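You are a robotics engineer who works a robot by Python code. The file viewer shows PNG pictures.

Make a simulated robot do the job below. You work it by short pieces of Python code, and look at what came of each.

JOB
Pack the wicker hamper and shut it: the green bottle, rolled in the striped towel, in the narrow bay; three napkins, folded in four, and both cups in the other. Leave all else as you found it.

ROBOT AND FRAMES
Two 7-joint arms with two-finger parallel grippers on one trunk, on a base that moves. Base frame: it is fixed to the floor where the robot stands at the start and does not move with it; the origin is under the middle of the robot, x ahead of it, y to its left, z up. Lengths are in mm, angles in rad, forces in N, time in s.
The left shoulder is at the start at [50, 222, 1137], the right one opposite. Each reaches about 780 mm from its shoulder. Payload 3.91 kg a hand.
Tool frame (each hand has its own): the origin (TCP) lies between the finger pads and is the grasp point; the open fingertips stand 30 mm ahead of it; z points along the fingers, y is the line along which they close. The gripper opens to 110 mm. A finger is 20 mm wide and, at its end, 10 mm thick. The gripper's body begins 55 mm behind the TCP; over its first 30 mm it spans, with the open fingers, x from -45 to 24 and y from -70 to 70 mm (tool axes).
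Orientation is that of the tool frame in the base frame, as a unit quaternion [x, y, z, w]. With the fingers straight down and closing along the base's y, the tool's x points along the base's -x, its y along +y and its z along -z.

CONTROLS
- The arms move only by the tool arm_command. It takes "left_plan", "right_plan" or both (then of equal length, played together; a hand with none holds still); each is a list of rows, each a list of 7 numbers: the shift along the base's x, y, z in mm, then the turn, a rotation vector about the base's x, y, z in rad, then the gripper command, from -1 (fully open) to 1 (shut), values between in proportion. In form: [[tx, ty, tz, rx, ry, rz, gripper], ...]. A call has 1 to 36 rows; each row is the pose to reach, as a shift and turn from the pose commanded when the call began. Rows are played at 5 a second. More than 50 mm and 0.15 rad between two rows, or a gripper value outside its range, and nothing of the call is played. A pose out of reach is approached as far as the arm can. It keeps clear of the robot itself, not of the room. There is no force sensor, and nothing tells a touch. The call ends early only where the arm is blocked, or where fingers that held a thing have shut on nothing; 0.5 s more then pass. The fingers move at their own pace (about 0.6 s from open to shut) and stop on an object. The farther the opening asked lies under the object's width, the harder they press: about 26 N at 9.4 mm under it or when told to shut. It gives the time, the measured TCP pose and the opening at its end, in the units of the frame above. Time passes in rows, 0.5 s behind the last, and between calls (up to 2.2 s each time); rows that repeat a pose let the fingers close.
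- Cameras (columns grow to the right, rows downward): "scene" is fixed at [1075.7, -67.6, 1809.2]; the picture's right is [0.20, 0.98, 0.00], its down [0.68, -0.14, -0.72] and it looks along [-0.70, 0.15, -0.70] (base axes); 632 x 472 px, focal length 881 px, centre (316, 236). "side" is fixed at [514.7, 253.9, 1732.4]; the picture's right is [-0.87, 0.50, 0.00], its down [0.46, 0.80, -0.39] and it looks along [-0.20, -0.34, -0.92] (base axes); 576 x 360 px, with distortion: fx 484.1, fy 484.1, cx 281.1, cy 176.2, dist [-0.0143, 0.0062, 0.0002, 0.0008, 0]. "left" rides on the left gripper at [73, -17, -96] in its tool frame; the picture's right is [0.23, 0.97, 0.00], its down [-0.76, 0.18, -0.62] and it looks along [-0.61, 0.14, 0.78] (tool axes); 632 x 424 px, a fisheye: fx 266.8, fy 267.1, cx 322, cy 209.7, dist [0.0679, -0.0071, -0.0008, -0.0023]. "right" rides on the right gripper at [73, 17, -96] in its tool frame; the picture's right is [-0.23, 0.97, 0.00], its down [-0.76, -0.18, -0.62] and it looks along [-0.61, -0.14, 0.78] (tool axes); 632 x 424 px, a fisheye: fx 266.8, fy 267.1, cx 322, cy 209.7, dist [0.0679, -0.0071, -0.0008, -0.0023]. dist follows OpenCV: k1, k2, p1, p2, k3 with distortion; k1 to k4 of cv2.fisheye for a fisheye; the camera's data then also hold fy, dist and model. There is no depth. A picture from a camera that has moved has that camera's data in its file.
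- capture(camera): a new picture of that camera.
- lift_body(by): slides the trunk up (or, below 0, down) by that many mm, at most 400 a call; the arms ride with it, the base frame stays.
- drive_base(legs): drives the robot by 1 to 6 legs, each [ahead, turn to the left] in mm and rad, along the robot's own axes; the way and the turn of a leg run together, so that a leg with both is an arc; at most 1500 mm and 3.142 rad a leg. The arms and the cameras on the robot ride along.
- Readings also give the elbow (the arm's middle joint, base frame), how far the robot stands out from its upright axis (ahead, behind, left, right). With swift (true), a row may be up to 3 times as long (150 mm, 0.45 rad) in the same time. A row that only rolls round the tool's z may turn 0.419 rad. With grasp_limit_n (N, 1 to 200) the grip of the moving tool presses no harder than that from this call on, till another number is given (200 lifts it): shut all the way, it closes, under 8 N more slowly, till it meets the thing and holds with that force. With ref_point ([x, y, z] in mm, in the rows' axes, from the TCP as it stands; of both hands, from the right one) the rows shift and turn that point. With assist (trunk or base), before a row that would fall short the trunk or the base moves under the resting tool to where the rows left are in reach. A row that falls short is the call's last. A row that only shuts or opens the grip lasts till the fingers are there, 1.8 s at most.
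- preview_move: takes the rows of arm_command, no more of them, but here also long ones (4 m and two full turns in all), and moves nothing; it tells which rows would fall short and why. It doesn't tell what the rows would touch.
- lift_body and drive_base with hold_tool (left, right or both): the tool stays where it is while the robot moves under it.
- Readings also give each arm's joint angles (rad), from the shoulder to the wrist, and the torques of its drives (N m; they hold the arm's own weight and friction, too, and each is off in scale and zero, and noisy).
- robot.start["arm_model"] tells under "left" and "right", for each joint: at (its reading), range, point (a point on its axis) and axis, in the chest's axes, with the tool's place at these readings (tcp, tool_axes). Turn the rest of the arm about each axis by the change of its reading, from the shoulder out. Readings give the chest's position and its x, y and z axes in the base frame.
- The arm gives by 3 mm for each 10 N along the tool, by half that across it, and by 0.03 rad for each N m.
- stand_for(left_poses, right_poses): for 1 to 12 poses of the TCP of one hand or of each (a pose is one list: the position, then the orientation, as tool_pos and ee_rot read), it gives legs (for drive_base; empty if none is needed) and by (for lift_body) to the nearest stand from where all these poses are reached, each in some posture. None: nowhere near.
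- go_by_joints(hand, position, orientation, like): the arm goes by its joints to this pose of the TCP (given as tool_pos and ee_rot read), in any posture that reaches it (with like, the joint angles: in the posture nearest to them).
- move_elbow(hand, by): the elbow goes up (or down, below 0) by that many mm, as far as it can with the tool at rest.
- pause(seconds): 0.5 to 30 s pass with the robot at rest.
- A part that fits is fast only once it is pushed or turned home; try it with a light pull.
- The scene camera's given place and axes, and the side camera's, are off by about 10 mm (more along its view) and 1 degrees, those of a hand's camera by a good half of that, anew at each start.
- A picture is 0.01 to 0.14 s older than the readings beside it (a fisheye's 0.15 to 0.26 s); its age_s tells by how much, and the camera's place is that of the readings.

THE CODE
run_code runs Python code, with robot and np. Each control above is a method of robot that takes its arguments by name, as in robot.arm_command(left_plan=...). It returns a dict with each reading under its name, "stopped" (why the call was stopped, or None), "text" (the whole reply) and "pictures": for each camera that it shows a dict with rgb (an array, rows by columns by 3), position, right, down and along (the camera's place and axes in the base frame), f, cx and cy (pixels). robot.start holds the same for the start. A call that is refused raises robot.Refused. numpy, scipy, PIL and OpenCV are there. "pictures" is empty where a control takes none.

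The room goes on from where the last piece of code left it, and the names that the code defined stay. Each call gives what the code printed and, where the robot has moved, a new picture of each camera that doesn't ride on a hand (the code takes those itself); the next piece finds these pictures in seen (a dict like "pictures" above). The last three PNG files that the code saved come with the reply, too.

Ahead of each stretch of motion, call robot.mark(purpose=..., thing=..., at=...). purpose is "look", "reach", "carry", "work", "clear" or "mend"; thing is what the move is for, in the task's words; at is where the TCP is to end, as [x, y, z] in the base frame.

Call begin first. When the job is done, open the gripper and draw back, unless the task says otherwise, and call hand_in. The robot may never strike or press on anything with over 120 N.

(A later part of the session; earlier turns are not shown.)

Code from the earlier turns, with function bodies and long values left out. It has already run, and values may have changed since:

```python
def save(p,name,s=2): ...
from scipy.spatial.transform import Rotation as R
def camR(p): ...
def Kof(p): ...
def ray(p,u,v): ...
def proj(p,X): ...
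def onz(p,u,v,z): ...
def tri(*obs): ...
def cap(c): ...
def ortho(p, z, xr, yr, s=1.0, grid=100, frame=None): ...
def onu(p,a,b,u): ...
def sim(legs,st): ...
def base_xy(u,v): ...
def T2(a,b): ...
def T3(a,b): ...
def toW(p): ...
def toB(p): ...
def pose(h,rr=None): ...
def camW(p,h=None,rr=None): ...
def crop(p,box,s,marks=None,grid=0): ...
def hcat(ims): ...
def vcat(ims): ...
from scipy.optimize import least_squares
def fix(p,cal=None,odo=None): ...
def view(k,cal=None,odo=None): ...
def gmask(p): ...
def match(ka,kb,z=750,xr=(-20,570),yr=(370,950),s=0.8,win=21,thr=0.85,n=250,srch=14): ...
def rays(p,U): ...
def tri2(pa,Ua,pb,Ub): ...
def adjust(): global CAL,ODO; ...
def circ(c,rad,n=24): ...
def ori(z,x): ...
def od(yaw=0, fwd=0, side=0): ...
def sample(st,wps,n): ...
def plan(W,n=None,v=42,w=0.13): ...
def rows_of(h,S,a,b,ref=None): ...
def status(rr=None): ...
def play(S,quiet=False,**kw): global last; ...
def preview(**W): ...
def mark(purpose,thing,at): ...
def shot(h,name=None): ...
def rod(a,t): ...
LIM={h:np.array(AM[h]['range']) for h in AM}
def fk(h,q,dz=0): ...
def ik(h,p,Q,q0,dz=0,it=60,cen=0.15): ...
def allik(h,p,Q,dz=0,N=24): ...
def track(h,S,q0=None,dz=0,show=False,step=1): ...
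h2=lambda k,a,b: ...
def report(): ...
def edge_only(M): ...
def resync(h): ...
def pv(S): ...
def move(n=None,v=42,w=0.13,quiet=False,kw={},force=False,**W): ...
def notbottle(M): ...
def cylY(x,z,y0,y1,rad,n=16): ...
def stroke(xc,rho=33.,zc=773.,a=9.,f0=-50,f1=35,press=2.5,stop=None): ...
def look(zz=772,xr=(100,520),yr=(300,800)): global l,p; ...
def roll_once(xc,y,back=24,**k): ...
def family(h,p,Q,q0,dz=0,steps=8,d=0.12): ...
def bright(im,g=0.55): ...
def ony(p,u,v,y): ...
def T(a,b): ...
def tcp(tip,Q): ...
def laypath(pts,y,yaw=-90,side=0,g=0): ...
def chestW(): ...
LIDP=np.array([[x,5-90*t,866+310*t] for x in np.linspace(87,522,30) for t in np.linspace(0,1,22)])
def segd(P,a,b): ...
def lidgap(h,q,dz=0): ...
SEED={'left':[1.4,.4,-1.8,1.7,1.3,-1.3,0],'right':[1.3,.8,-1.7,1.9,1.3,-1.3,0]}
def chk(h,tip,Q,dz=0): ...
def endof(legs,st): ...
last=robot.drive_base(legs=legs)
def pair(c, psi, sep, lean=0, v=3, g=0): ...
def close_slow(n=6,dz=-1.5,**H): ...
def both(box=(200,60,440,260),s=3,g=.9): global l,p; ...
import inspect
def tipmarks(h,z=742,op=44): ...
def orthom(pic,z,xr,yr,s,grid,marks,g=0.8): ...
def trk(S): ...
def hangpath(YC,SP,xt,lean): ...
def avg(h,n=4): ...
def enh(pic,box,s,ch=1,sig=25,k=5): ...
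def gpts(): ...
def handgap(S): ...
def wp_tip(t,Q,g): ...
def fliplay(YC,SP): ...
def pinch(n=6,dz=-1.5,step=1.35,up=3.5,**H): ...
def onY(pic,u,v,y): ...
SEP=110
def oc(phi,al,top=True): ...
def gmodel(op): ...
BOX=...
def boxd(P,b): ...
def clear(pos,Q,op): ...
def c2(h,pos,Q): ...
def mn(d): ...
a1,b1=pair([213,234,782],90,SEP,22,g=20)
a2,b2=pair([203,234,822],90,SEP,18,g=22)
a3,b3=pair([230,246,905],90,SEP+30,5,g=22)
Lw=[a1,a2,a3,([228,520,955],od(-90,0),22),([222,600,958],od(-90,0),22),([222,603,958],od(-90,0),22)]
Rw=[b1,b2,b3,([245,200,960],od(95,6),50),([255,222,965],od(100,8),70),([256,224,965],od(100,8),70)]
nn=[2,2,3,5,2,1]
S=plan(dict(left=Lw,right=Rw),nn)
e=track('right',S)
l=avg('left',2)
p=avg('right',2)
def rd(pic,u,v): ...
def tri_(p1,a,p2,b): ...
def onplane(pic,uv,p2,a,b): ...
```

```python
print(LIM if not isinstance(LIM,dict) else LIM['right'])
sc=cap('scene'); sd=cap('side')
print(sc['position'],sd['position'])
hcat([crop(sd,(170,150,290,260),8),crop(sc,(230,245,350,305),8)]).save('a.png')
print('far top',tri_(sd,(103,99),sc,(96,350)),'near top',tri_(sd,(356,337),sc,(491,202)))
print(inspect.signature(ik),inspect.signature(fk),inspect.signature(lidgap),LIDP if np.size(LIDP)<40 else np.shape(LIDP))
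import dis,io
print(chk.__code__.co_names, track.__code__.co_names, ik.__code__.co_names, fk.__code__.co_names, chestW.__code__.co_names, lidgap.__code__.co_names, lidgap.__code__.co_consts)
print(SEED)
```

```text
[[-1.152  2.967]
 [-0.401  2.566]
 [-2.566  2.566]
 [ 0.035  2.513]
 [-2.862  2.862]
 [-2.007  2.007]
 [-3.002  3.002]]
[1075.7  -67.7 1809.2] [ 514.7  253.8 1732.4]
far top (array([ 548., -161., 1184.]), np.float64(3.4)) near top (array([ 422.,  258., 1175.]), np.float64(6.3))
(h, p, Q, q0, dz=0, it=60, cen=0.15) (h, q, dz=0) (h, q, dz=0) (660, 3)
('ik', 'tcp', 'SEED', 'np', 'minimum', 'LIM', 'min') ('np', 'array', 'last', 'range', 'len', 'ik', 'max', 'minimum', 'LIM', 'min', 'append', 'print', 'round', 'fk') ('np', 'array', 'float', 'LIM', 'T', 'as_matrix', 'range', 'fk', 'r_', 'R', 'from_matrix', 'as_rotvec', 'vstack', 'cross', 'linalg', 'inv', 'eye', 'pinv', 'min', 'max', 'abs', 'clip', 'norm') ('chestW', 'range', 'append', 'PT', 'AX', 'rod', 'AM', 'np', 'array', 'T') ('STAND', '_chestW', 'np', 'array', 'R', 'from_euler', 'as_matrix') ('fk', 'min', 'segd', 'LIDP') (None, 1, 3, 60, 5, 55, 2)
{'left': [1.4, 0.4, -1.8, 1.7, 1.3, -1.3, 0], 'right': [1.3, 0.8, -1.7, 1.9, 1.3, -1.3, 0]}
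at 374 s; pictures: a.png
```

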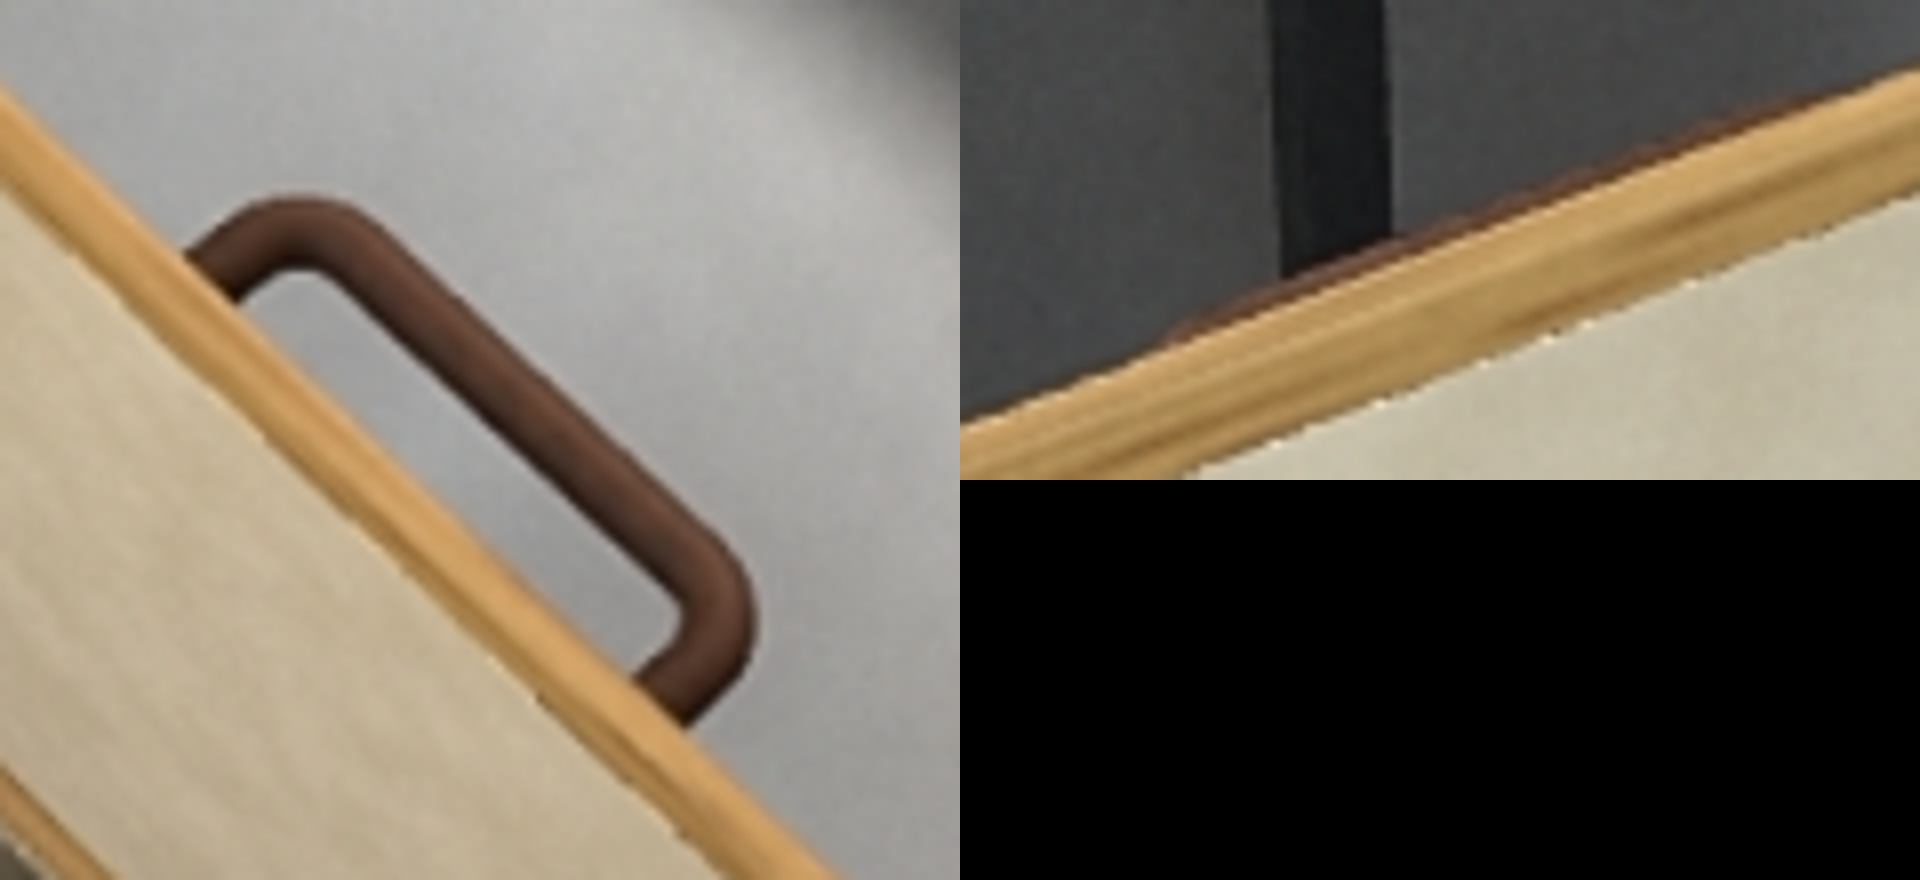

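```python
def W3(P): return np.round(toW(np.array(P,float)),1)
for nm,a,b in (('far top outer',(103,99),(96,349)),('near top outer',(356,337),(491,202)),('far top inner',(100,103),(99,356)),('near top inner',(352,343),(493,208))):
    P,e=tri_(sd,a,sc,b); print(nm,W3(P),e)
for uv in ((215,181.3),(256.3,220),(208,178),(260,228)):
    n=np.cross(rd(sc,260,285),rd(sc,328.8,258.5)); n/=np.linalg.norm(n); n*=np.sign(n[2])
    d=rd(sd,*uv); o=sd['position']; P=o+d*((sc['position']-7*n-o)@n)/(d@n); print('bar',uv,W3(P))
print(W3(sc['position']),W3(sd['position']))
# hinge and rim as the side camera sees them
for nm,uv,z in (('far back rim corner',(135,213),865),('far front rim corner',(0,331),865)):
    print(nm,W3(onz(sd,*uv,z)))
bright(crop(sd,(80,80,180,240),7),0.8).save('a.png'); bright(crop(sc,(400,380,540,472),10),0.8).save('b.png')
```

```text
far top outer [ 514.1  -67.6 1185. ] 2.8
near top outer [  76.8  -54.2 1175. ] 6.3
far top inner [ 514.1  -61.3 1182. ] 3.2
near top inner [  76.8  -47.8 1171. ] 3.8
bar (215, 181.3) [ 340.5  -94.  1135. ]
bar (256.3, 220) [ 262.4  -90.8 1135.4]
bar (208, 178) [ 348.9  -90.2 1139.9]
bar (260, 228) [ 250.   -84.8 1142. ]
[ 593.1  462.4 1809.2] [ 110.2   32.4 1732.4]
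far back rim corner [512.2  -4.5 865. ]
far front rim corner [525.9 294.2 865. ]
at 374 s; pictures: a.png, b.png
```

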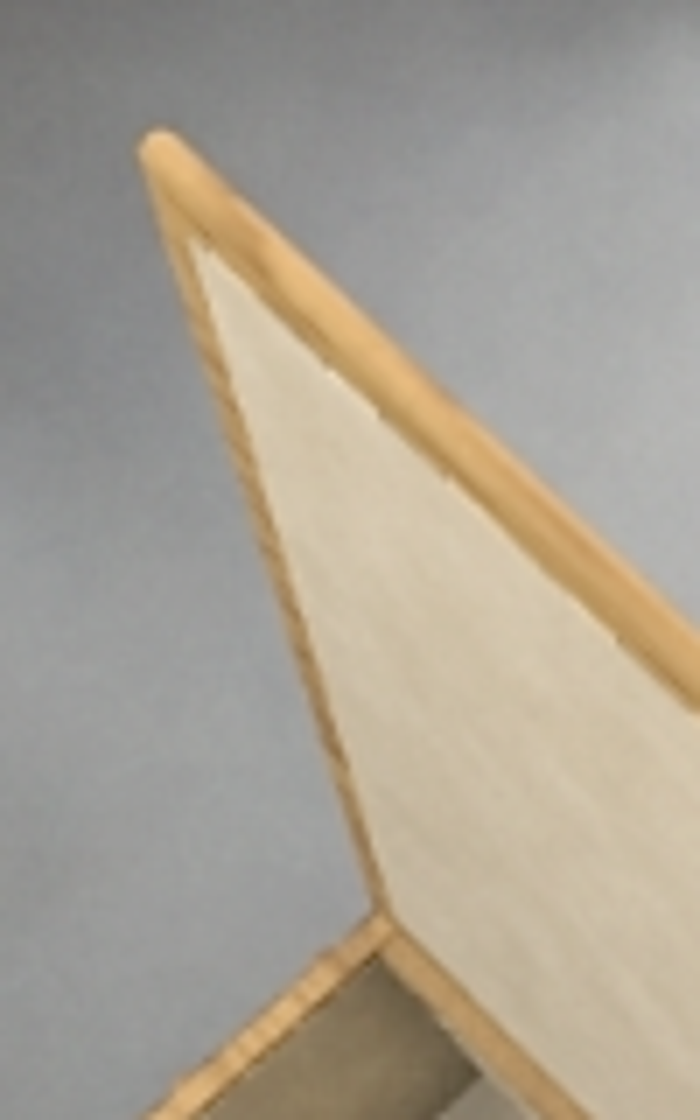

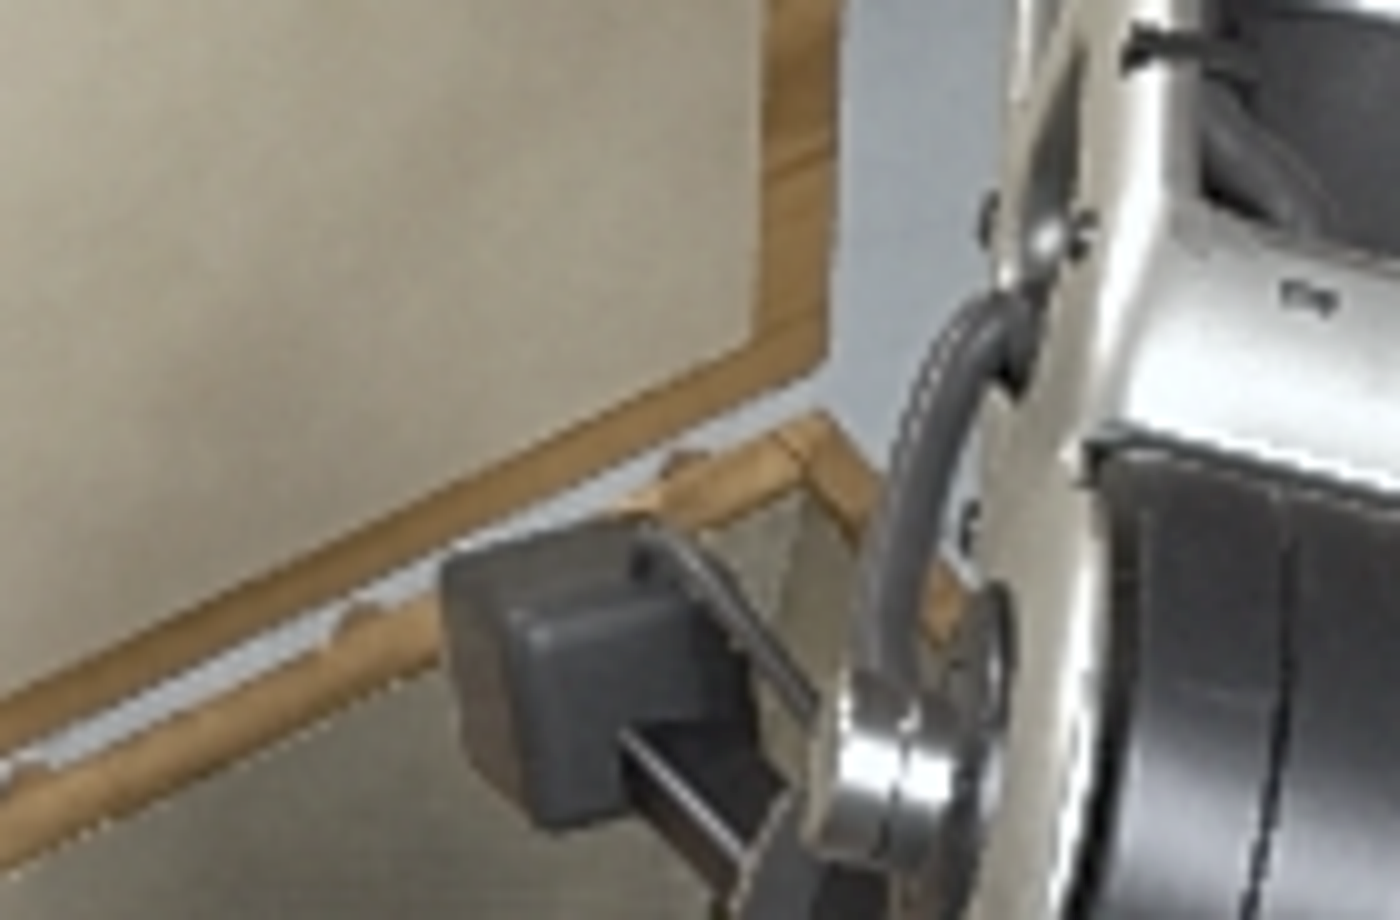

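```python
def lidpose(th,gam,beta,Xg,H=(10,866),rb=283,nb=42,cam=1,back=6):
    t=np.radians(th); g=np.radians(gam); b=np.radians(beta)
    r=np.array([0,np.cos(t),np.sin(t)]); n=np.array([0,-np.sin(t),np.cos(t)]); Xh=np.array([1.,0,0])
    a=-np.cos(g)*n-np.sin(g)*r
    z=np.cos(b)*a+np.sin(b)*Xh; x=cam*(np.cos(b)*Xh-np.sin(b)*a); y=np.cross(z,x)
    bar=np.array([Xg,H[0],H[1]])+rb*r+nb*n
    return bar-back*z,R.from_matrix(np.c_[x,y,z])
def lidpts(th,H=(10,866),Ln=325):
    t=np.radians(th); r=np.array([0,np.cos(t),np.sin(t)]); n=np.array([0,-np.sin(t),np.cos(t)])
    return np.array([np.array([x,H[0],H[1]])+s*r+k*n for x in np.linspace(85,522,23) for s in np.linspace(0,Ln,17) for k in (0,12)])
def armgap(h,q,pts):
    F=fk(h,q); J=F[2]
    return min(np.min(segd(pts,J[1],J[3]))-60,np.min(segd(pts,J[3],J[5]))-55)
print(len(fk('right',last['right_joint angles'])),[np.shape(x) for x in fk('right',last['right_joint angles'])]); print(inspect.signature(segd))
import dis; dis.dis(lidgap)
```

```text
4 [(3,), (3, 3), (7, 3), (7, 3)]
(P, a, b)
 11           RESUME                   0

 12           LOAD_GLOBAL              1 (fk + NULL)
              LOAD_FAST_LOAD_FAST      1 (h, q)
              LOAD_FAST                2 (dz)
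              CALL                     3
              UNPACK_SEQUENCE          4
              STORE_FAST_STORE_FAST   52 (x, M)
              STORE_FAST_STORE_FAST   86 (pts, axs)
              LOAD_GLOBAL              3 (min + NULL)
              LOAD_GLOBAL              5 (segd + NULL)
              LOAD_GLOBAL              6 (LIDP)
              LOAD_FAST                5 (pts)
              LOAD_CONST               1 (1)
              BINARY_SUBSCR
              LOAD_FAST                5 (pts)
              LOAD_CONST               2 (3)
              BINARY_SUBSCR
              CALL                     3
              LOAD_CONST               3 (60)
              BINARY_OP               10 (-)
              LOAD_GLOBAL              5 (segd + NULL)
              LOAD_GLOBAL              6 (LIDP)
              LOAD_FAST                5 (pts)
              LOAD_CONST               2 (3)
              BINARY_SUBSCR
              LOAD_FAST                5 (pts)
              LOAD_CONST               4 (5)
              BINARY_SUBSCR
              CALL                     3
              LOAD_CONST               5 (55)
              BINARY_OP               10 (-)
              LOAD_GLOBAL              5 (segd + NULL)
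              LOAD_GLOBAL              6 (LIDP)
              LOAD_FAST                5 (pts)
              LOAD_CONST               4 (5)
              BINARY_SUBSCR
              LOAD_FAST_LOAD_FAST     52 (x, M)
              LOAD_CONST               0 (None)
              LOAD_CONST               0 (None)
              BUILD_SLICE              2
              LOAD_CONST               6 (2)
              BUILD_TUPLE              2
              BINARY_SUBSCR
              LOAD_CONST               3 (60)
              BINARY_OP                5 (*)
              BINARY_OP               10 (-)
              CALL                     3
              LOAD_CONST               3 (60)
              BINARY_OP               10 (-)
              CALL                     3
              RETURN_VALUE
at 374 s; pictures: none, as the robot has not moved
```

```python
def lidtest(gam0,gam1,beta,Xg,cam,th0=101,q0=None,dz=0,**k):
    q=np.array(SEED['right']) if q0 is None else np.array(q0); out=[];E=0;M=9;G=999
    ths=list(np.linspace(0,th0,12))
    Qs=[]
    for i,th in enumerate(ths):
        pos,Q=lidpose(th,gam1+(gam0-gam1)*th/th0,beta,Xg,cam=cam,**k)
        r=ik('right',pos,Q,q,dz); q=r[0]; E=max(E,r[1]); M=min(M,np.minimum(q-LIM[:,0],LIM[:,1]-q).min() if not isinstance(LIM,dict) else np.minimum(q-LIM['right'][:,0],LIM['right'][:,1]-q).min())
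        G=min(G,armgap('right',q,lidpts(th))); Qs.append(np.round(q,2))
    return round(float(E),1),round(float(M),2),round(float(G)),Qs[0],Qs[-1]
for hd in (-6.6,14,22,30):
    STAND=(-177.6,483.7,hd); print('heading',hd)
    if hd>0:
        for al in (32,40):
            print('  A',al,c2('right',[508,413,810],oc(-15,al)),' B',c2('right',[504,674,810],oc(25,al)),' place',c2('right',[466,232,819],oc(0,al))[1:],c2('right',[392,232,819],oc(0,al))[1:])
    for gam,beta in ((45,45),(60,50),(70,50)):
        for cam in (1,):
            print('  lid',gam,beta,cam,lidtest(gam,gam,beta,285,cam))
STAND=None
```

```text
heading -6.6
  lid 45 45 1 (28.8, 0.02, -2, array([ 1.66,  0.33, -2.13,  1.99,  0.61, -1.74, -1.77]), array([ 1.13,  1.01, -0.08,  0.83,  1.69, -1.69, -2.98]))
  lid 60 50 1 (38.3, 0.02, -2, array([ 1.66,  0.21, -2.26,  1.95,  0.53, -1.87, -1.84]), array([ 0.98,  1.08, -0.06,  1.09,  1.63, -1.54, -2.98]))
  lid 70 50 1 (53.8, 0.02, -7, array([ 1.66,  0.12, -2.35,  1.89,  0.57, -1.93, -1.88]), array([ 0.99,  1.15, -0.18,  1.17,  1.63, -1.47, -2.98]))
heading 14
  A 32 (array([ 1.37,  0.39, -1.82,  0.96,  1.01, -1.01, -1.77]), 0.0, 0.75)  B (array([ 1.26, -0.31, -1.73,  0.1 ,  1.42, -0.74, -2.8 ]), 47.7, 0.07)  place (0.0, 0.71) (0.0, 0.67)
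  A 40 (array([ 1.37,  0.41, -1.87,  1.06,  0.81, -1.  , -1.57]), 0.0, 0.69)  B (array([ 1.24, -0.31, -1.91,  0.11,  1.49, -0.58, -2.71]), 29.4, 0.07)  place (0.0, 0.66) (0.0, 0.63)
  lid 45 45 1 (29.9, 0.02, -2, array([ 1.65,  0.79, -2.21,  2.28,  0.55, -1.93, -1.63]), array([ 2.6 ,  1.83, -1.75,  0.99,  2.01, -1.67, -2.98]))
  lid 60 50 1 (43.1, 0.02, -7, array([ 1.75,  0.53, -2.48,  2.23,  0.63, -1.99, -1.54]), array([ 2.57,  1.9 , -1.67,  1.21,  1.82, -1.58, -2.98]))
  lid 70 50 1 (60.7, 0.02, -16, array([ 1.77,  0.38, -2.55,  2.17,  0.75, -1.99, -1.53]), array([ 2.5 ,  1.91, -1.62,  1.3 ,  1.73, -1.55, -2.98]))
heading 22
  A 32 (array([ 1.38,  0.65, -1.83,  1.18,  0.95, -1.04, -1.65]), 0.0, 0.74)  B (array([ 1.27, -0.23, -1.69,  0.05,  1.46, -0.74, -2.85]), 9.0, 0.02)  place (0.0, 0.71) (0.0, 0.64)
  A 40 (array([ 1.37,  0.65, -1.88,  1.26,  0.75, -1.05, -1.47]), 0.0, 0.69)  B (array([ 1.3 , -0.01, -1.81,  0.49,  1.15, -0.64, -2.36]), 0.0, 0.4)  place (0.0, 0.67) (0.0, 0.59)
  lid 45 45 1 (45.3, 0.02, -23, array([ 1.61,  1.  , -2.21,  2.39,  0.49, -1.99, -1.62]), array([ 2.43,  1.93, -1.35,  0.95,  1.84, -1.82, -2.98]))
  lid 60 50 1 (67.8, 0.02, -22, array([ 1.78,  0.67, -2.55,  2.33,  0.64, -1.99, -1.44]), array([ 2.43,  2.01, -1.34,  1.19,  1.71, -1.72, -2.98]))
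  lid 70 50 1 (71.4, 0.02, -27, array([ 1.76,  0.54, -2.55,  2.27,  0.75, -1.99, -1.45]), array([ 2.36,  2.02, -1.31,  1.28,  1.65, -1.68, -2.98]))
heading 30
  A 32 (array([ 1.37,  0.89, -1.83,  1.36,  0.91, -1.06, -1.57]), 0.0, 0.74)  B (array([ 1.34,  0.24, -1.78,  0.71,  1.21, -0.79, -2.35]), 0.0, 0.65)  place (0.0, 0.72) (0.0, 0.56)
  A 40 (array([ 1.36,  0.88, -1.88,  1.43,  0.71, -1.08, -1.39]), 0.0, 0.69)  B (array([ 1.35,  0.31, -1.87,  0.87,  0.97, -0.7 , -2.05]), 0.0, 0.7)  place (0.0, 0.67) (0.0, 0.51)
  lid 45 45 1 (92.1, 0.02, -42, array([ 1.47,  1.24, -2.12,  2.49,  0.37, -1.99, -1.66]), array([ 2.2 ,  2.01, -0.97,  0.86,  1.74, -1.93, -2.98]))
  lid 60 50 1 (120.1, 0.02, -39, array([ 1.75,  0.89, -2.55,  2.43,  0.55, -1.99, -1.43]), array([ 2.25,  2.1 , -1.03,  1.12,  1.65, -1.82, -2.98]))
  lid 70 50 1 (112.2, 0.02, -41, array([ 1.75,  0.73, -2.55,  2.37,  0.71, -1.99, -1.39]), array([ 2.2 ,  2.13, -1.04,  1.21,  1.61, -1.77, -2.98]))
at 374 s; pictures: none, as the robot has not moved
```

```python
for hd in (-6.6,-18,-26,-34,24):
    STAND=(-177.6,483.7,hd); print('heading',hd)
    if hd<-10:
        for al in (30,38):
            for top in (True,False):
                print('  ',al,top,'A',c2('left',[508,413,810],oc(-25,al,top))[1:],' B',c2('left',[504,674,810],oc(0,al,top))[1:],' place',[c2('left',pos,oc(ph,al,top))[1:] for pos,ph in (([466,238,819],-10),([392,238,819],-10))])
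    for g0,g1,beta in ((45,45,40),(45,15,40),(60,25,45),(60,25,30),(70,40,45)):
        r=lidtest(g0,g1,beta,285,-1)
        print('  lid',g0,g1,beta,r)
STAND=None
```

```text
heading -6.6
  lid 45 45 40 (0.0, 0.22, -1, array([ 1.61,  0.34, -2.04,  1.94,  0.67, -1.79,  1.3 ]), array([ 1.44,  1.11, -0.76,  0.65,  2.08, -1.65, -0.06]))
  lid 45 15 40 (0.0, 0.35, -1, array([ 1.36,  0.67, -1.64,  2.08,  0.59, -1.52,  1.26]), array([ 1.42,  1.1 , -0.7 ,  0.65,  2.04, -1.66, -0.06]))
  lid 60 25 45 (0.0, 0.32, 7, array([ 1.36,  0.61, -1.72,  2.08,  0.44, -1.64,  1.24]), array([ 1.41,  1.26, -0.87,  0.97,  2.05, -1.42, -0.07]))
  lid 60 25 30 (0.0, 0.22, -18, array([ 1.57,  0.51, -1.83,  1.94,  0.87, -1.61,  1.27]), array([ 1.79,  0.98, -1.23,  0.41,  2.01, -1.78, -0.29]))
  lid 70 40 45 (0.0, 0.22, 7, array([ 1.47,  0.46, -1.9 ,  2.01,  0.46, -1.79,  1.23]), array([ 1.55,  1.3 , -1.07,  1.07,  2.  , -1.35, -0.11]))
heading -18
   30 True A (0.0, 0.44)  B (0.0, 0.63)  place [(53.6, 0.15), (0.0, 0.1)]
   30 False A (0.0, 0.66)  B (0.0, 0.97)  place [(55.1, 0.02), (0.0, 0.11)]
   38 True A (0.0, 0.62)  B (0.0, 0.58)  place [(45.8, 0.14), (0.0, 0.16)]
   38 False A (0.0, 0.74)  B (0.0, 0.98)  place [(46.7, 0.02), (0.0, 0.18)]
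  lid 45 45 40 (14.2, 0.26, -16, array([ 1.52,  0.15, -1.93,  1.76,  0.58, -1.74,  1.12]), array([ 1.61,  0.69, -0.66,  0.3 ,  1.81, -1.71, -0.19]))
  lid 45 15 40 (14.3, 0.26, -16, array([ 1.36,  0.42, -1.62,  1.89,  0.6 , -1.45,  1.15]), array([ 1.6 ,  0.69, -0.64,  0.3 ,  1.79, -1.71, -0.19]))
  lid 60 25 45 (0.0, 0.45, -2, array([ 1.35,  0.37, -1.69,  1.9 ,  0.44, -1.56,  1.12]), array([ 1.52,  0.85, -0.85,  0.71,  1.9 , -1.47, -0.14]))
  lid 60 25 30 (24.2, 0.02, -5, array([ 1.54,  0.26, -1.78,  1.74,  0.85, -1.55,  1.14]), array([ 1.81,  0.56, -1.04,  0.05,  1.8 , -1.81, -0.42]))
  lid 70 40 45 (0.0, 0.3, 1, array([ 1.41,  0.25, -1.82,  1.84,  0.41, -1.71,  1.08]), array([ 1.56,  0.91, -0.99,  0.84,  1.88, -1.39, -0.16]))
heading -26
   30 True A (0.0, 0.65)  B (0.0, 0.61)  place [(14.5, 0.02), (0.0, 0.39)]
   30 False A (0.0, 0.94)  B (0.0, 0.93)  place [(14.0, 0.04), (0.0, 0.42)]
   38 True A (0.0, 0.59)  B (0.0, 0.57)  place [(0.0, 0.24), (0.0, 0.41)]
   38 False A (0.0, 0.99)  B (0.0, 0.93)  place [(0.0, 0.24), (0.0, 0.44)]
  lid 45 45 40 (32.7, 0.02, -14, array([ 1.44,  0.01, -1.85,  1.63,  0.49, -1.7 ,  0.98]), array([ 1.71,  0.44, -0.75,  0.05,  1.83, -1.7 , -0.29]))
  lid 45 15 40 (30.3, 0.32, -8, array([ 1.35,  0.25, -1.61,  1.76,  0.61, -1.4 ,  1.06]), array([ 1.58,  0.54, -0.68,  0.35,  1.83, -1.66, -0.14]))
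  lid 60 25 45 (0.0, 0.13, -12, array([ 1.32,  0.21, -1.66,  1.78,  0.43, -1.49,  1.03]), array([ 1.7 ,  0.46, -0.82,  0.17,  1.77, -1.54, -0.38]))
  lid 60 25 30 (46.6, 0.02, 1, array([ 1.5 ,  0.09, -1.74,  1.6 ,  0.83, -1.52,  1.03]), array([ 1.79,  0.4 , -0.98,  0.05,  1.78, -1.78, -0.41]))
  lid 70 40 45 (0.0, 0.37, -5, array([ 1.36,  0.1 , -1.77,  1.71,  0.36, -1.64,  0.96]), array([ 1.63,  0.6 , -0.96,  0.54,  1.8 , -1.43, -0.28]))
heading -34
   30 True A (0.0, 0.63)  B (0.0, 0.6)  place [(0.0, 0.54), (0.0, 0.63)]
   30 False A (0.0, 0.98)  B (0.0, 0.87)  place [(0.0, 0.55), (0.0, 0.66)]
   38 True A (0.0, 0.57)  B (0.0, 0.56)  place [(0.0, 0.58), (0.0, 0.6)]
   38 False A (0.0, 1.0)  B (0.0, 0.85)  place [(0.0, 0.6), (0.0, 0.68)]
  lid 45 45 40 (57.4, 0.02, -10, array([ 1.34, -0.13, -1.76,  1.5 ,  0.38, -1.65,  0.83]), array([ 1.69,  0.28, -0.76,  0.05,  1.86, -1.66, -0.29]))
  lid 45 15 40 (57.4, 0.02, -10, array([ 1.33,  0.08, -1.59,  1.62,  0.61, -1.34,  0.96]), array([ 1.69,  0.28, -0.73,  0.05,  1.82, -1.67, -0.29]))
  lid 60 25 45 (29.0, 0.02, -8, array([ 1.3 ,  0.05, -1.64,  1.65,  0.42, -1.42,  0.94]), array([ 1.73,  0.25, -0.82,  0.05,  1.77, -1.52, -0.43]))
  lid 60 25 30 (68.6, 0.17, 3, array([ 1.45, -0.08, -1.69,  1.46,  0.79, -1.49,  0.91]), array([ 1.68,  0.36, -0.95,  0.35,  1.82, -1.7 , -0.25]))
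  lid 70 40 45 (18.1, 0.03, -2, array([ 1.3 , -0.05, -1.71,  1.59,  0.3 , -1.57,  0.84]), array([ 1.75,  0.24, -0.92,  0.06,  1.75, -1.46, -0.5 ]))
heading 24
  lid 45 45 40 (33.1, 0.02, -21, array([ 1.64,  1.03, -2.21,  2.38,  0.61, -1.99,  1.54]), array([ 1.82,  1.94, -1.15,  0.8 ,  2.2 , -1.78, -0.08]))
  lid 45 15 40 (38.3, 0.02, -22, array([ 1.15,  1.46, -1.55,  2.49,  0.5 , -1.58,  1.48]), array([ 1.82,  1.94, -1.15,  0.8 ,  2.2 , -1.78, -0.08]))
  lid 60 25 45 (64.0, 0.02, -16, array([ 1.14,  1.35, -1.64,  2.49,  0.34, -1.77,  1.45]), array([ 1.83,  2.05, -1.16,  1.08,  2.07, -1.6 , -0.12]))
  lid 60 25 30 (0.0, 0.04, -28, array([ 1.41,  1.3 , -1.73,  2.4 ,  0.76, -1.78,  1.42]), array([ 1.28,  1.9 , -0.88,  0.72,  2.21, -1.83, -0.29]))
  lid 70 40 45 (56.8, 0.02, -18, array([ 1.34,  1.17, -1.91,  2.44,  0.35, -1.99,  1.41]), array([ 1.77,  2.09, -1.13,  1.18,  1.99, -1.54, -0.17]))
at 374 s; pictures: none, as the robot has not moved
```

```python
LR=LIM['right'] if isinstance(LIM,dict) else LIM
def gm_right(op):
    P=gmodel(op).copy(); m=P[:,0]>=50; P[m,1]=P[m,1]*0.62+17; return P
def lidclear(pos,Q,th,op=40,H=(10,866),Ln=325,T=12):
    t=np.radians(th); r=np.array([0,np.cos(t),np.sin(t)]); n=np.array([0,-np.sin(t),np.cos(t)])
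    P=np.array(pos)+Q.apply(gm_right(op))-np.array([0,H[0],H[1]]); Lc=np.c_[P[:,0],P@r,P@n]
    return boxd(Lc,((85,523),(0,Ln),(0,T)))
res=[]
for cam in (1,-1):
    for beta in (0,10,20,30,40,50):
        row=[]
        for gam in (0,20,40,55,70,85):
            pos,Q=lidpose(101,gam,beta,285,cam=cam,rb=285,nb=48,back=12); row.append(round(lidclear(pos,Q,101,34)))
        print(cam,beta,row)
def lidtest2(g0,g1,beta,Xg,cam,dz,seed=None):
    q=np.array(SEED['right'] if seed is None else seed,float); E=0;M=9;G=999;Qs=[]
    for th in np.linspace(0,101,9):
        pos,Q=lidpose(th,g1+(g0-g1)*th/101,beta,Xg,cam=cam,rb=285,nb=48,back=12)
        r=ik('right',pos,Q,q,dz); q=r[0]; E=max(E,r[1]); M=min(M,np.minimum(q-LR[:,0],LR[:,1]-q).min())
        J=fk('right',q,dz)[2]; pts=lidpts(th); G=min(G,np.min(segd(pts,J[1],J[3]))-60,np.min(segd(pts,J[3],J[5]))-55); Qs.append(np.round(q,2))
    return round(float(E),1),round(float(M),2),round(float(G)),Qs[0],Qs[-1]
seedA=[1.3,0.8,-1.7,1.9,1.3-np.pi,1.3,0]
for hd,dz in ((-27,0),(-27,95),(-6.6,0),(-6.6,95)):
    STAND=(-177.6,483.7,hd); print('heading',hd,'dz',dz)
    for g0,g1,beta,cam,sd_ in ((70,40,50,1,seedA),(60,30,50,1,seedA),(60,60,45,1,seedA),(60,30,30,-1,None),(75,45,20,-1,None),(45,15,40,-1,None)):
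        print('  ',g0,g1,beta,cam,lidtest2(g0,g1,beta,280,cam,dz,sd_))
STAND=None
```

```text
1 0 [18, 10, 5, 4, 4, 2]
1 10 [17, 8, 4, 3, 4, 1]
1 20 [16, 8, 3, 2, 4, 0]
1 30 [15, 7, 3, 2, 4, 0]
1 40 [16, 8, 3, 2, 0, 0]
1 50 [17, 9, 4, 0, 0, 0]
-1 0 [18, 10, 5, 4, 4, 2]
-1 10 [17, 8, 4, 3, 4, 1]
-1 20 [16, 8, 3, 2, 4, 0]
-1 30 [15, 7, 3, 2, 4, 0]
-1 40 [16, 8, 3, 2, 0, 0]
-1 50 [17, 7, 0, 0, 0, 0]
heading -27 dz 0
   70 40 50 1 (0.0, 0.33, 13, array([ 1.75, -0.05, -2.16,  1.79, -2.53,  1.44,  1.38]), array([ 1.67,  0.71, -1.25,  0.69, -1.04,  1.25, -0.27]))
   60 30 50 1 (0.0, 0.31, 11, array([ 1.73,  0.05, -2.1 ,  1.83, -2.56,  1.34,  1.43]), array([ 1.66,  0.65, -1.22,  0.52, -0.94,  1.34, -0.27]))
   60 60 45 1 (4.9, 0.02, -4, array([ 1.7 , -0.22, -2.21,  1.63, -2.47,  1.66,  1.17]), array([ 1.76,  0.42, -1.25,  0.05, -0.97,  1.56, -0.45]))
   60 30 30 -1 (52.2, 0.02, 9, array([ 1.56,  0.02, -1.79,  1.6 ,  0.86, -1.57,  1.05]), array([ 1.8 ,  0.4 , -1.01,  0.05,  1.8 , -1.79, -0.41]))
   75 45 20 -1 (55.8, 0.19, 22, array([ 1.62, -0.21, -1.93,  1.34,  1.02, -1.73,  0.97]), array([ 1.82,  0.47, -1.29,  0.35,  1.84, -1.77, -0.35]))
   45 15 40 -1 (38.3, 0.02, -4, array([ 1.38,  0.23, -1.62,  1.79,  0.64, -1.42,  1.08]), array([ 1.71,  0.44, -0.76,  0.05,  1.84, -1.72, -0.29]))
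heading -27 dz 95
   70 40 50 1 (0.0, 0.16, 27, array([ 1.52, -0.12, -2.29,  1.6 , -2.7 ,  1.4 ,  1.47]), array([ 1.46,  0.78, -1.23,  0.81, -1.01,  1.1 , -0.36]))
   60 30 50 1 (0.0, 0.13, 25, array([ 1.53, -0.03, -2.25,  1.66, -2.73,  1.29,  1.55]), array([ 1.45,  0.72, -1.19,  0.65, -0.9 ,  1.2 , -0.37]))
   60 60 45 1 (0.0, 0.14, 21, array([ 1.42, -0.26, -2.32,  1.41, -2.65,  1.63,  1.2 ]), array([ 1.52,  0.59, -1.23,  0.4 , -0.9 ,  1.36, -0.45]))
   60 30 30 -1 (40.4, 0.02, 31, array([ 1.22,  0.02, -1.74,  1.47,  0.53, -1.55,  0.98]), array([ 1.63,  0.4 , -1.  ,  0.05,  1.83, -1.69, -0.53]))
   75 45 20 -1 (41.6, 0.02, 51, array([ 1.25, -0.21, -1.83,  1.18,  0.62, -1.73,  0.89]), array([ 1.7 ,  0.33, -1.29,  0.05,  1.83, -1.7 , -0.59]))
   45 15 40 -1 (30.5, 0.32, 11, array([ 1.1 ,  0.22, -1.6 ,  1.66,  0.37, -1.32,  1.03]), array([ 1.41,  0.54, -0.64,  0.35,  1.84, -1.61, -0.29]))
heading -6.6 dz 0
   70 40 50 1 (0.0, 0.24, 21, array([ 1.8 ,  0.31, -2.27,  2.09, -2.53,  1.64,  1.56]), array([ 1.68,  1.4 , -1.29,  1.15, -1.03,  1.21, -0.13]))
   60 30 50 1 (0.0, 0.23, 25, array([ 1.75,  0.45, -2.17,  2.14, -2.6 ,  1.57,  1.57]), array([ 1.63,  1.38, -1.27,  1.07, -0.88,  1.24, -0.12]))
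   60 60 45 1 (0.0, 0.19, 22, array([ 1.82,  0.06, -2.37,  1.93, -2.31,  1.78,  1.46]), array([ 1.72,  1.31, -1.33,  0.94, -0.9 ,  1.37, -0.14]))
   60 30 30 -1 (0.0, 0.17, -12, array([ 1.67,  0.43, -1.93,  1.95,  0.93, -1.65,  1.32]), array([ 1.84,  0.94, -1.25,  0.28,  1.99, -1.83, -0.35]))
   75 45 20 -1 (2.9, 0.05, 17, array([ 1.79,  0.16, -2.13,  1.72,  1.22, -1.72,  1.29]), array([ 1.96,  0.76, -1.48,  0.08,  1.82, -1.9 , -0.55]))
   45 15 40 -1 (0.0, 0.32, 4, array([ 1.41,  0.67, -1.66,  2.12,  0.63, -1.55,  1.3 ]), array([ 1.49,  1.11, -0.78,  0.59,  2.07, -1.69, -0.09]))
heading -6.6 dz 95
   70 40 50 1 (0.0, 0.17, 37, array([ 1.56,  0.22, -2.38,  1.89, -2.69,  1.6 ,  1.67]), array([ 1.4 ,  1.47, -1.32,  1.24, -0.84,  0.97, -0.32]))
   60 30 50 1 (0.0, 0.1, 39, array([ 1.56,  0.33, -2.33,  1.95, -2.77,  1.5 ,  1.73]), array([ 1.35,  1.44, -1.3 ,  1.13, -0.68,  1.04, -0.34]))
   60 60 45 1 (0.0, 0.15, 40, array([ 1.51,  0.04, -2.42,  1.71, -2.51,  1.78,  1.47]), array([ 1.43,  1.38, -1.33,  1.03, -0.73,  1.18, -0.32]))
   60 30 30 -1 (0.0, 0.35, 18, array([ 1.31,  0.43, -1.83,  1.81,  0.61, -1.65,  1.27]), array([ 1.44,  1.1 , -1.03,  0.6 ,  2.04, -1.65, -0.35]))
   75 45 20 -1 (0.0, 0.26, 37, array([ 1.46,  0.17, -2.06,  1.57,  0.93, -1.75,  1.29]), array([ 1.69,  1.05, -1.41,  0.62,  1.95, -1.67, -0.39]))
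   45 15 40 -1 (0.0, 0.34, 11, array([ 1.07,  0.64, -1.6 ,  1.98,  0.33, -1.46,  1.26]), array([ 1.07,  1.11, -0.49,  0.68,  2.06, -1.6 , -0.21]))
at 374 s; pictures: none, as the robot has not moved
```

```python
def rimfit(pic,guess,z=821,show=False):
    im=pic['rgb'].astype(float); m=(im[...,2]>im[...,0]+25)&(im[...,2]>im[...,1]+15)
    c=proj(pic,[guess[0],guess[1],z]); r=np.linalg.norm(np.array(proj(pic,[guess[0],guess[1]+45,z]))-c)+np.linalg.norm(np.array(proj(pic,[guess[0]+45,guess[1],z]))-c)
    vv,uu=np.nonzero(m); k=np.hypot(uu-c[0],vv-c[1])<r*0.9+6
    P=np.array([onz(pic,u,v,z)[:2] for u,v in zip(uu[k],vv[k])])
    f=least_squares(lambda x:np.hypot(P[:,0]-x[0],P[:,1]-x[1])-x[2],[guess[0],guess[1],31],loss='soft_l1')
    return np.round(f.x,1),round(float(np.std(f.fun)),2),len(P)
for z in (815,821,827):
    print(z,'B',rimfit(l,(504,674),z),'A',rimfit(l,(508,413),z))
AL=36
QB=oc(0,AL); zt=QB.apply([0,0,1]); GB_=np.array([505,674,799.])
Lw=[([300,640,945],od(-135,16),55),(GB_-zt*95+[0,0,12],oc(0,AL),88),(GB_-zt*90+[0,0,10],oc(0,AL),88)]
Rw=[([240,222,1100],od(65,22),55),([228,205,1245],od(25,38),36),([228,205,1248],od(24,38),36)]
nn=[6,7,1]
S=plan(dict(left=Lw,right=Rw),nn); trk(S); print(pv(S)[:400])
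e=track('right',S); print('lid',min(lidgap('right',q) for q in e[2]),np.round(e[2][-1],2))
```

```text
815 B (array([510.3, 675.9,  33.7]), 1.8, 510) A (array([514.2, 413.3,  33. ]), 1.73, 176)
821 B (array([502.6, 675.9,  32.8]), 1.75, 510) A (array([506.4, 420. ,  32.2]), 1.69, 176)
827 B (array([495., 676.,  32.]), 1.71, 510) A (array([498.6, 426.7,  31.3]), 1.64, 176)
left err 0.0 margin 0.46 rows 16
right err 0.0 margin 0.28 rows 16
every row is in reach
lid 41.985699287728195 [ 2.13  0.96 -1.29  1.89  1.62 -1.72  0.42]
at 374 s; pictures: scene, side
```

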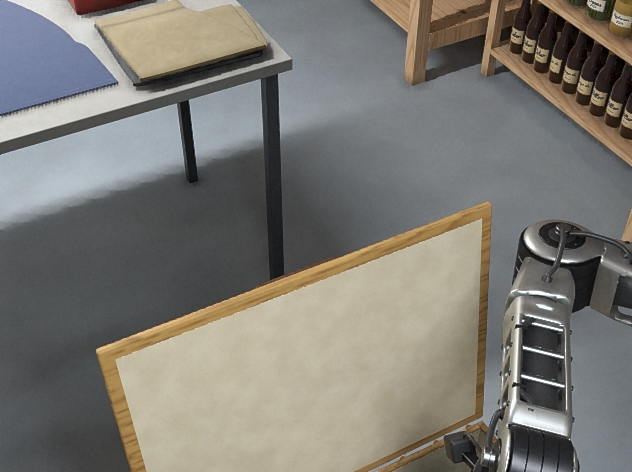

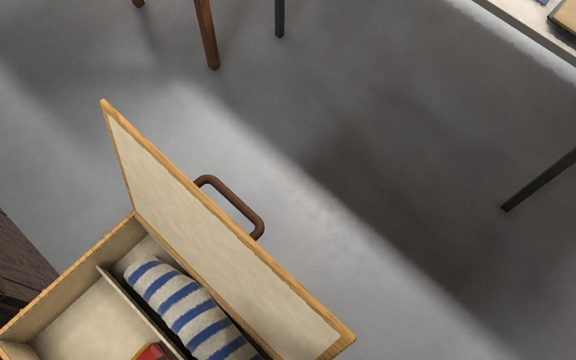

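```python
status()
print(AL,GB_,nn)
for w in Lw: print('L',np.round(w[0]),w[2])
for w in Rw: print('R',np.round(w[0]),w[2])
```

```text
left at [223.2 603.1 958.6] err [1.2 0.1 0.6] rot err 0.006 open 21.3 q [ 1.71  0.83 -1.68  2.05  1.65 -1.52 -0.25] elbow [ 136.  878. 1161.]
right at [256.6 223.8 965.7] err [ 0.6 -0.2  0.7] rot err 0.004 open 70.3 q [ 1.46  0.87 -1.36  1.85  1.44 -1.62 -0.89] elbow [  30.   20. 1115.]
t 373.7 chest [-175.5  482.3 1133.3] {"left joints allow a turn about the tool's z of": [2.618, -3.142], "right joints allow a turn about the tool's z of": [3.84, -2.094]}
36 [505. 674. 799.] [6, 7, 1]
L [300 640 945] 55
L [449. 674. 888.] 88
L [452. 674. 882.] 88
R [ 240  222 1100] 55
R [ 228  205 1245] 36
R [ 228  205 1248] 36
at 374 s; pictures: none, as the robot has not moved
```

```python
print(BOX)
sc=cap('scene'); sd=cap('side')
from PIL import Image
Image.fromarray(sc['rgb']).resize((1264,944),Image.LANCZOS).save('scene.png')
Image.fromarray(sd['rgb']).resize((1152,720),Image.LANCZOS).save('side.png')
```

```text
{'front': ((87, 522), (328, 344), (740, 866)), 'near': ((86, 99), (5, 344), (740, 866)), 'far': ((508, 523), (5, 344), (740, 866)), 'back': ((87, 522), (5, 25), (740, 866)), 'div': ((99, 508), (135, 144), (740, 809)), 'roll': ((105, 500), (30, 130), (740, 842)), 'nap': ((188, 356), (155, 320), (740, 778))}
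at 374 s; pictures: scene.png, side.png
```

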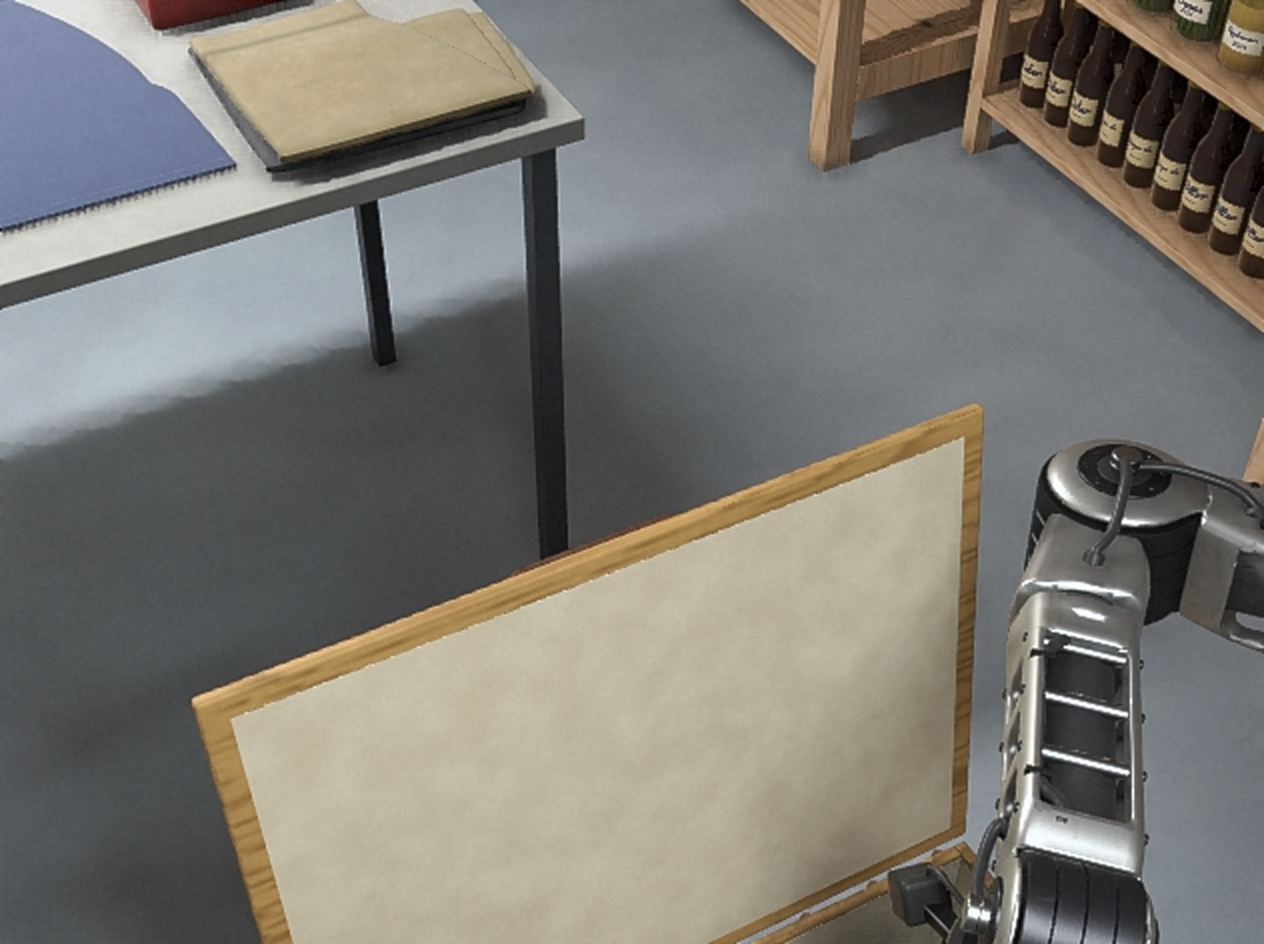

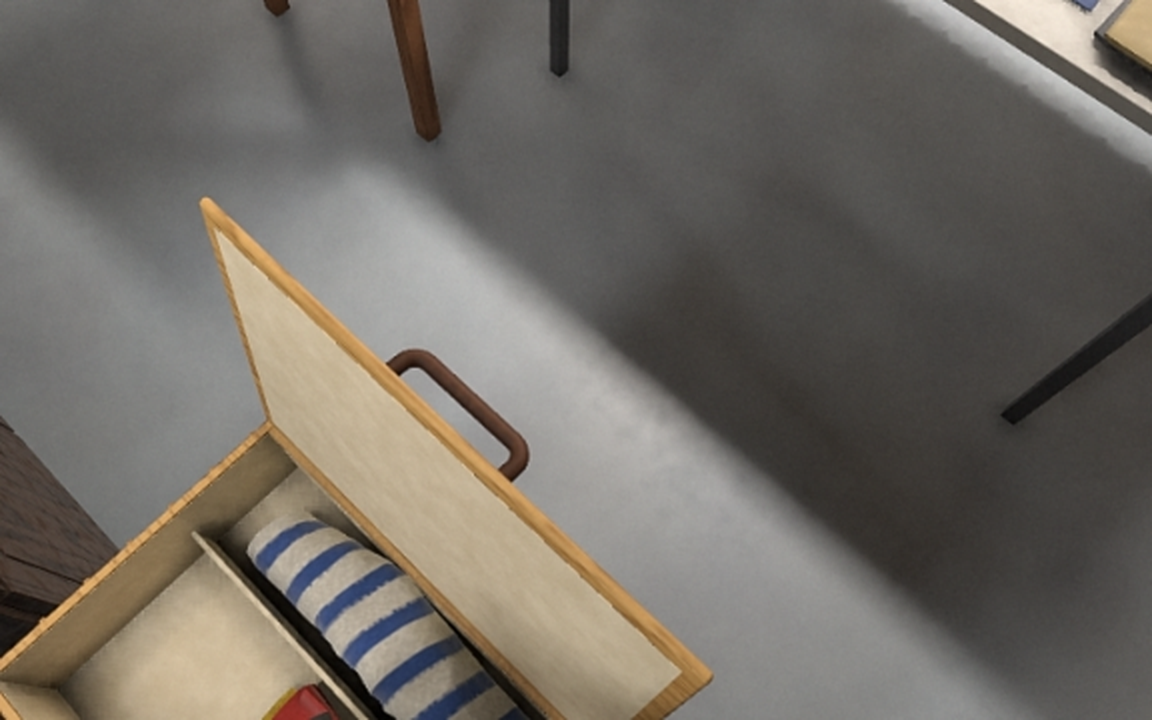

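```python
S=plan({'left':Lw,'right':Rw},nn); print(pv(S)); print(handgap(S))
mark('reach','cup',GB_)
move(left=Lw,right=Rw,n=nn)
l=avg('left',3); print(rimfit(l,(505,674)))
bright(crop(l,(0,0,632,424),2),0.8).save('a.png')
```

```text
every row is in reach
[280. 283. 288. 292. 291. 290. 291. 298. 311. 333. 362. 394. 424. 445.
 457. 463.]
left at [452.6 673.7 882. ] err [ 0.5 -0.3  0.2] rot err 0.005 open 88.2 q [ 1.57  0.78 -1.9   1.52  0.98 -0.89 -1.99] elbow [ 145.  866. 1127.]
right at [ 228.4  205.4 1248.7] err [0.4 0.4 0.7] rot err 0.005 open 35.3 q [ 1.99  0.93 -1.11  1.89  1.56 -1.81  0.42] elbow [  -6.   10. 1220.]
t 377.5 chest [-175.6  482.5 1133.3] {"left joints allow a turn about the tool's z of": [1.222, -6.283], "right joints allow a turn about the tool's z of": [2.618, -3.316]}
(array([504.6, 674. ,  32.7]), 1.09, 1504)
at 378 s; pictures: scene, side, a.png
```

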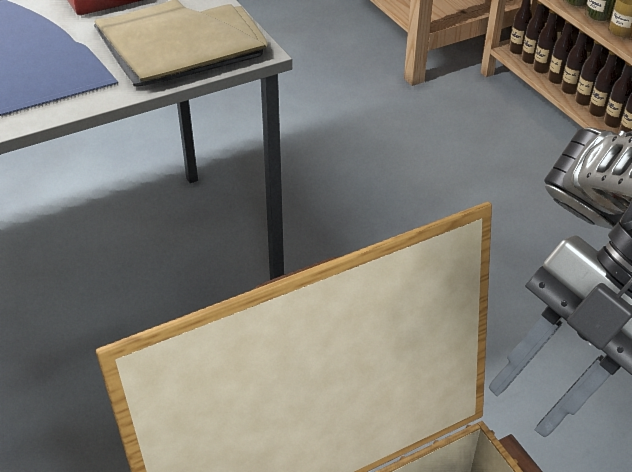

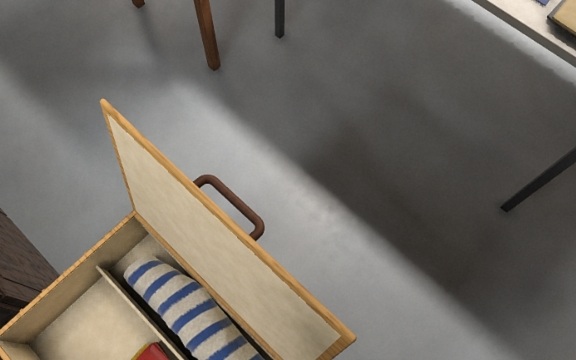

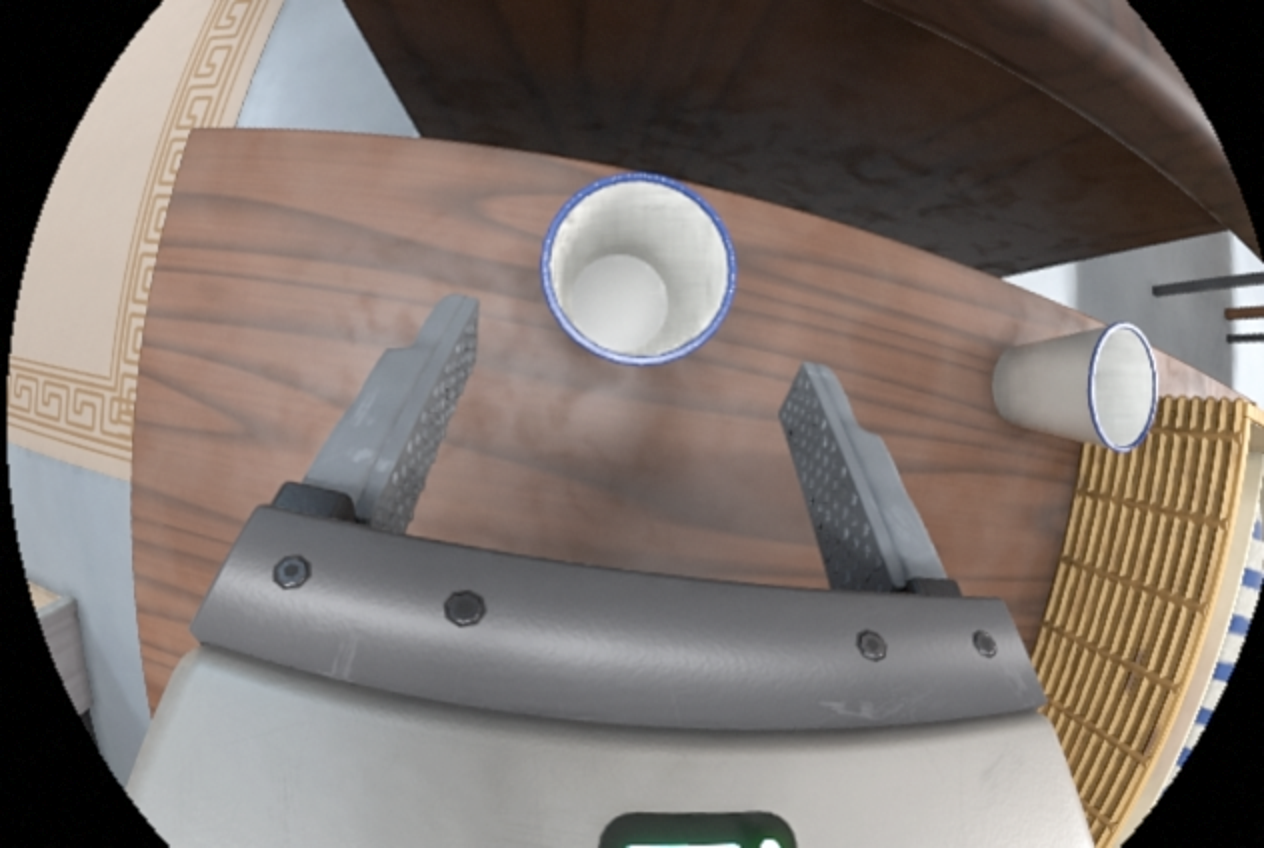

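```python
print({k:v for k,v in last.items() if 'out' in k or 'base' in k})
sc=seen['scene']
def floorW(u,v):
    d=np.array(sc['along'])+(u-sc['cx'])/sc['f']*np.array(sc['right'])+(v-sc['cy'])/sc['f']*np.array(sc['down']); p=np.array(sc['position']); X=p-d*p[2]/d[2]; return np.round(toW(X))
for uv in [(487,76),(415,84),(191,181),(631,165)]: print(uv,floorW(*uv))
Q=oc(0,AL); G=np.array([504.6,674,799.]); zt=Q.apply([0,0,1])
mark('reach','cup',G)
move(left=[(G-14*zt,Q,86),(G,Q,80)],n=[3,2])
l=avg('left',2); print(rimfit(l,(505,674)))
bright(crop(l,(0,0,632,424),2),0.8).save('a.png')
```

```text
{"left joints allow a turn about the tool's z of": [1.222, -6.283], "right joints allow a turn about the tool's z of": [2.618, -3.316], 'stands out': [630.0, 290.0, 490.0, 520.0]}
(487, 76) [-1300. -1551.     0.]
(415, 84) [-1045. -1641.    -0.]
(191, 181) [ -130. -1558.     0.]
(631, 165) [-1384.  -918.     0.]
left at [505.3 673.8 799.4] err [ 0.7 -0.2  0.4] rot err 0.004 open 80.2 q [ 1.38  0.56 -1.89  1.05  1.06 -0.67 -2.15] elbow [ 170.  809. 1076.]
right at [ 228.5  205.3 1248.4] err [0.5 0.3 0.4] rot err 0.005 open 35.3 q [ 1.99  0.93 -1.11  1.89  1.56 -1.81  0.42] elbow [  -6.   10. 1220.]
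t 379.0 chest [-175.6  482.5 1133.3] {"left joints allow a turn about the tool's z of": [1.047, -6.283]}
(array([504.4, 673. ,  32.1]), 1.04, 3013)
at 379 s; pictures: scene, side, a.png
```

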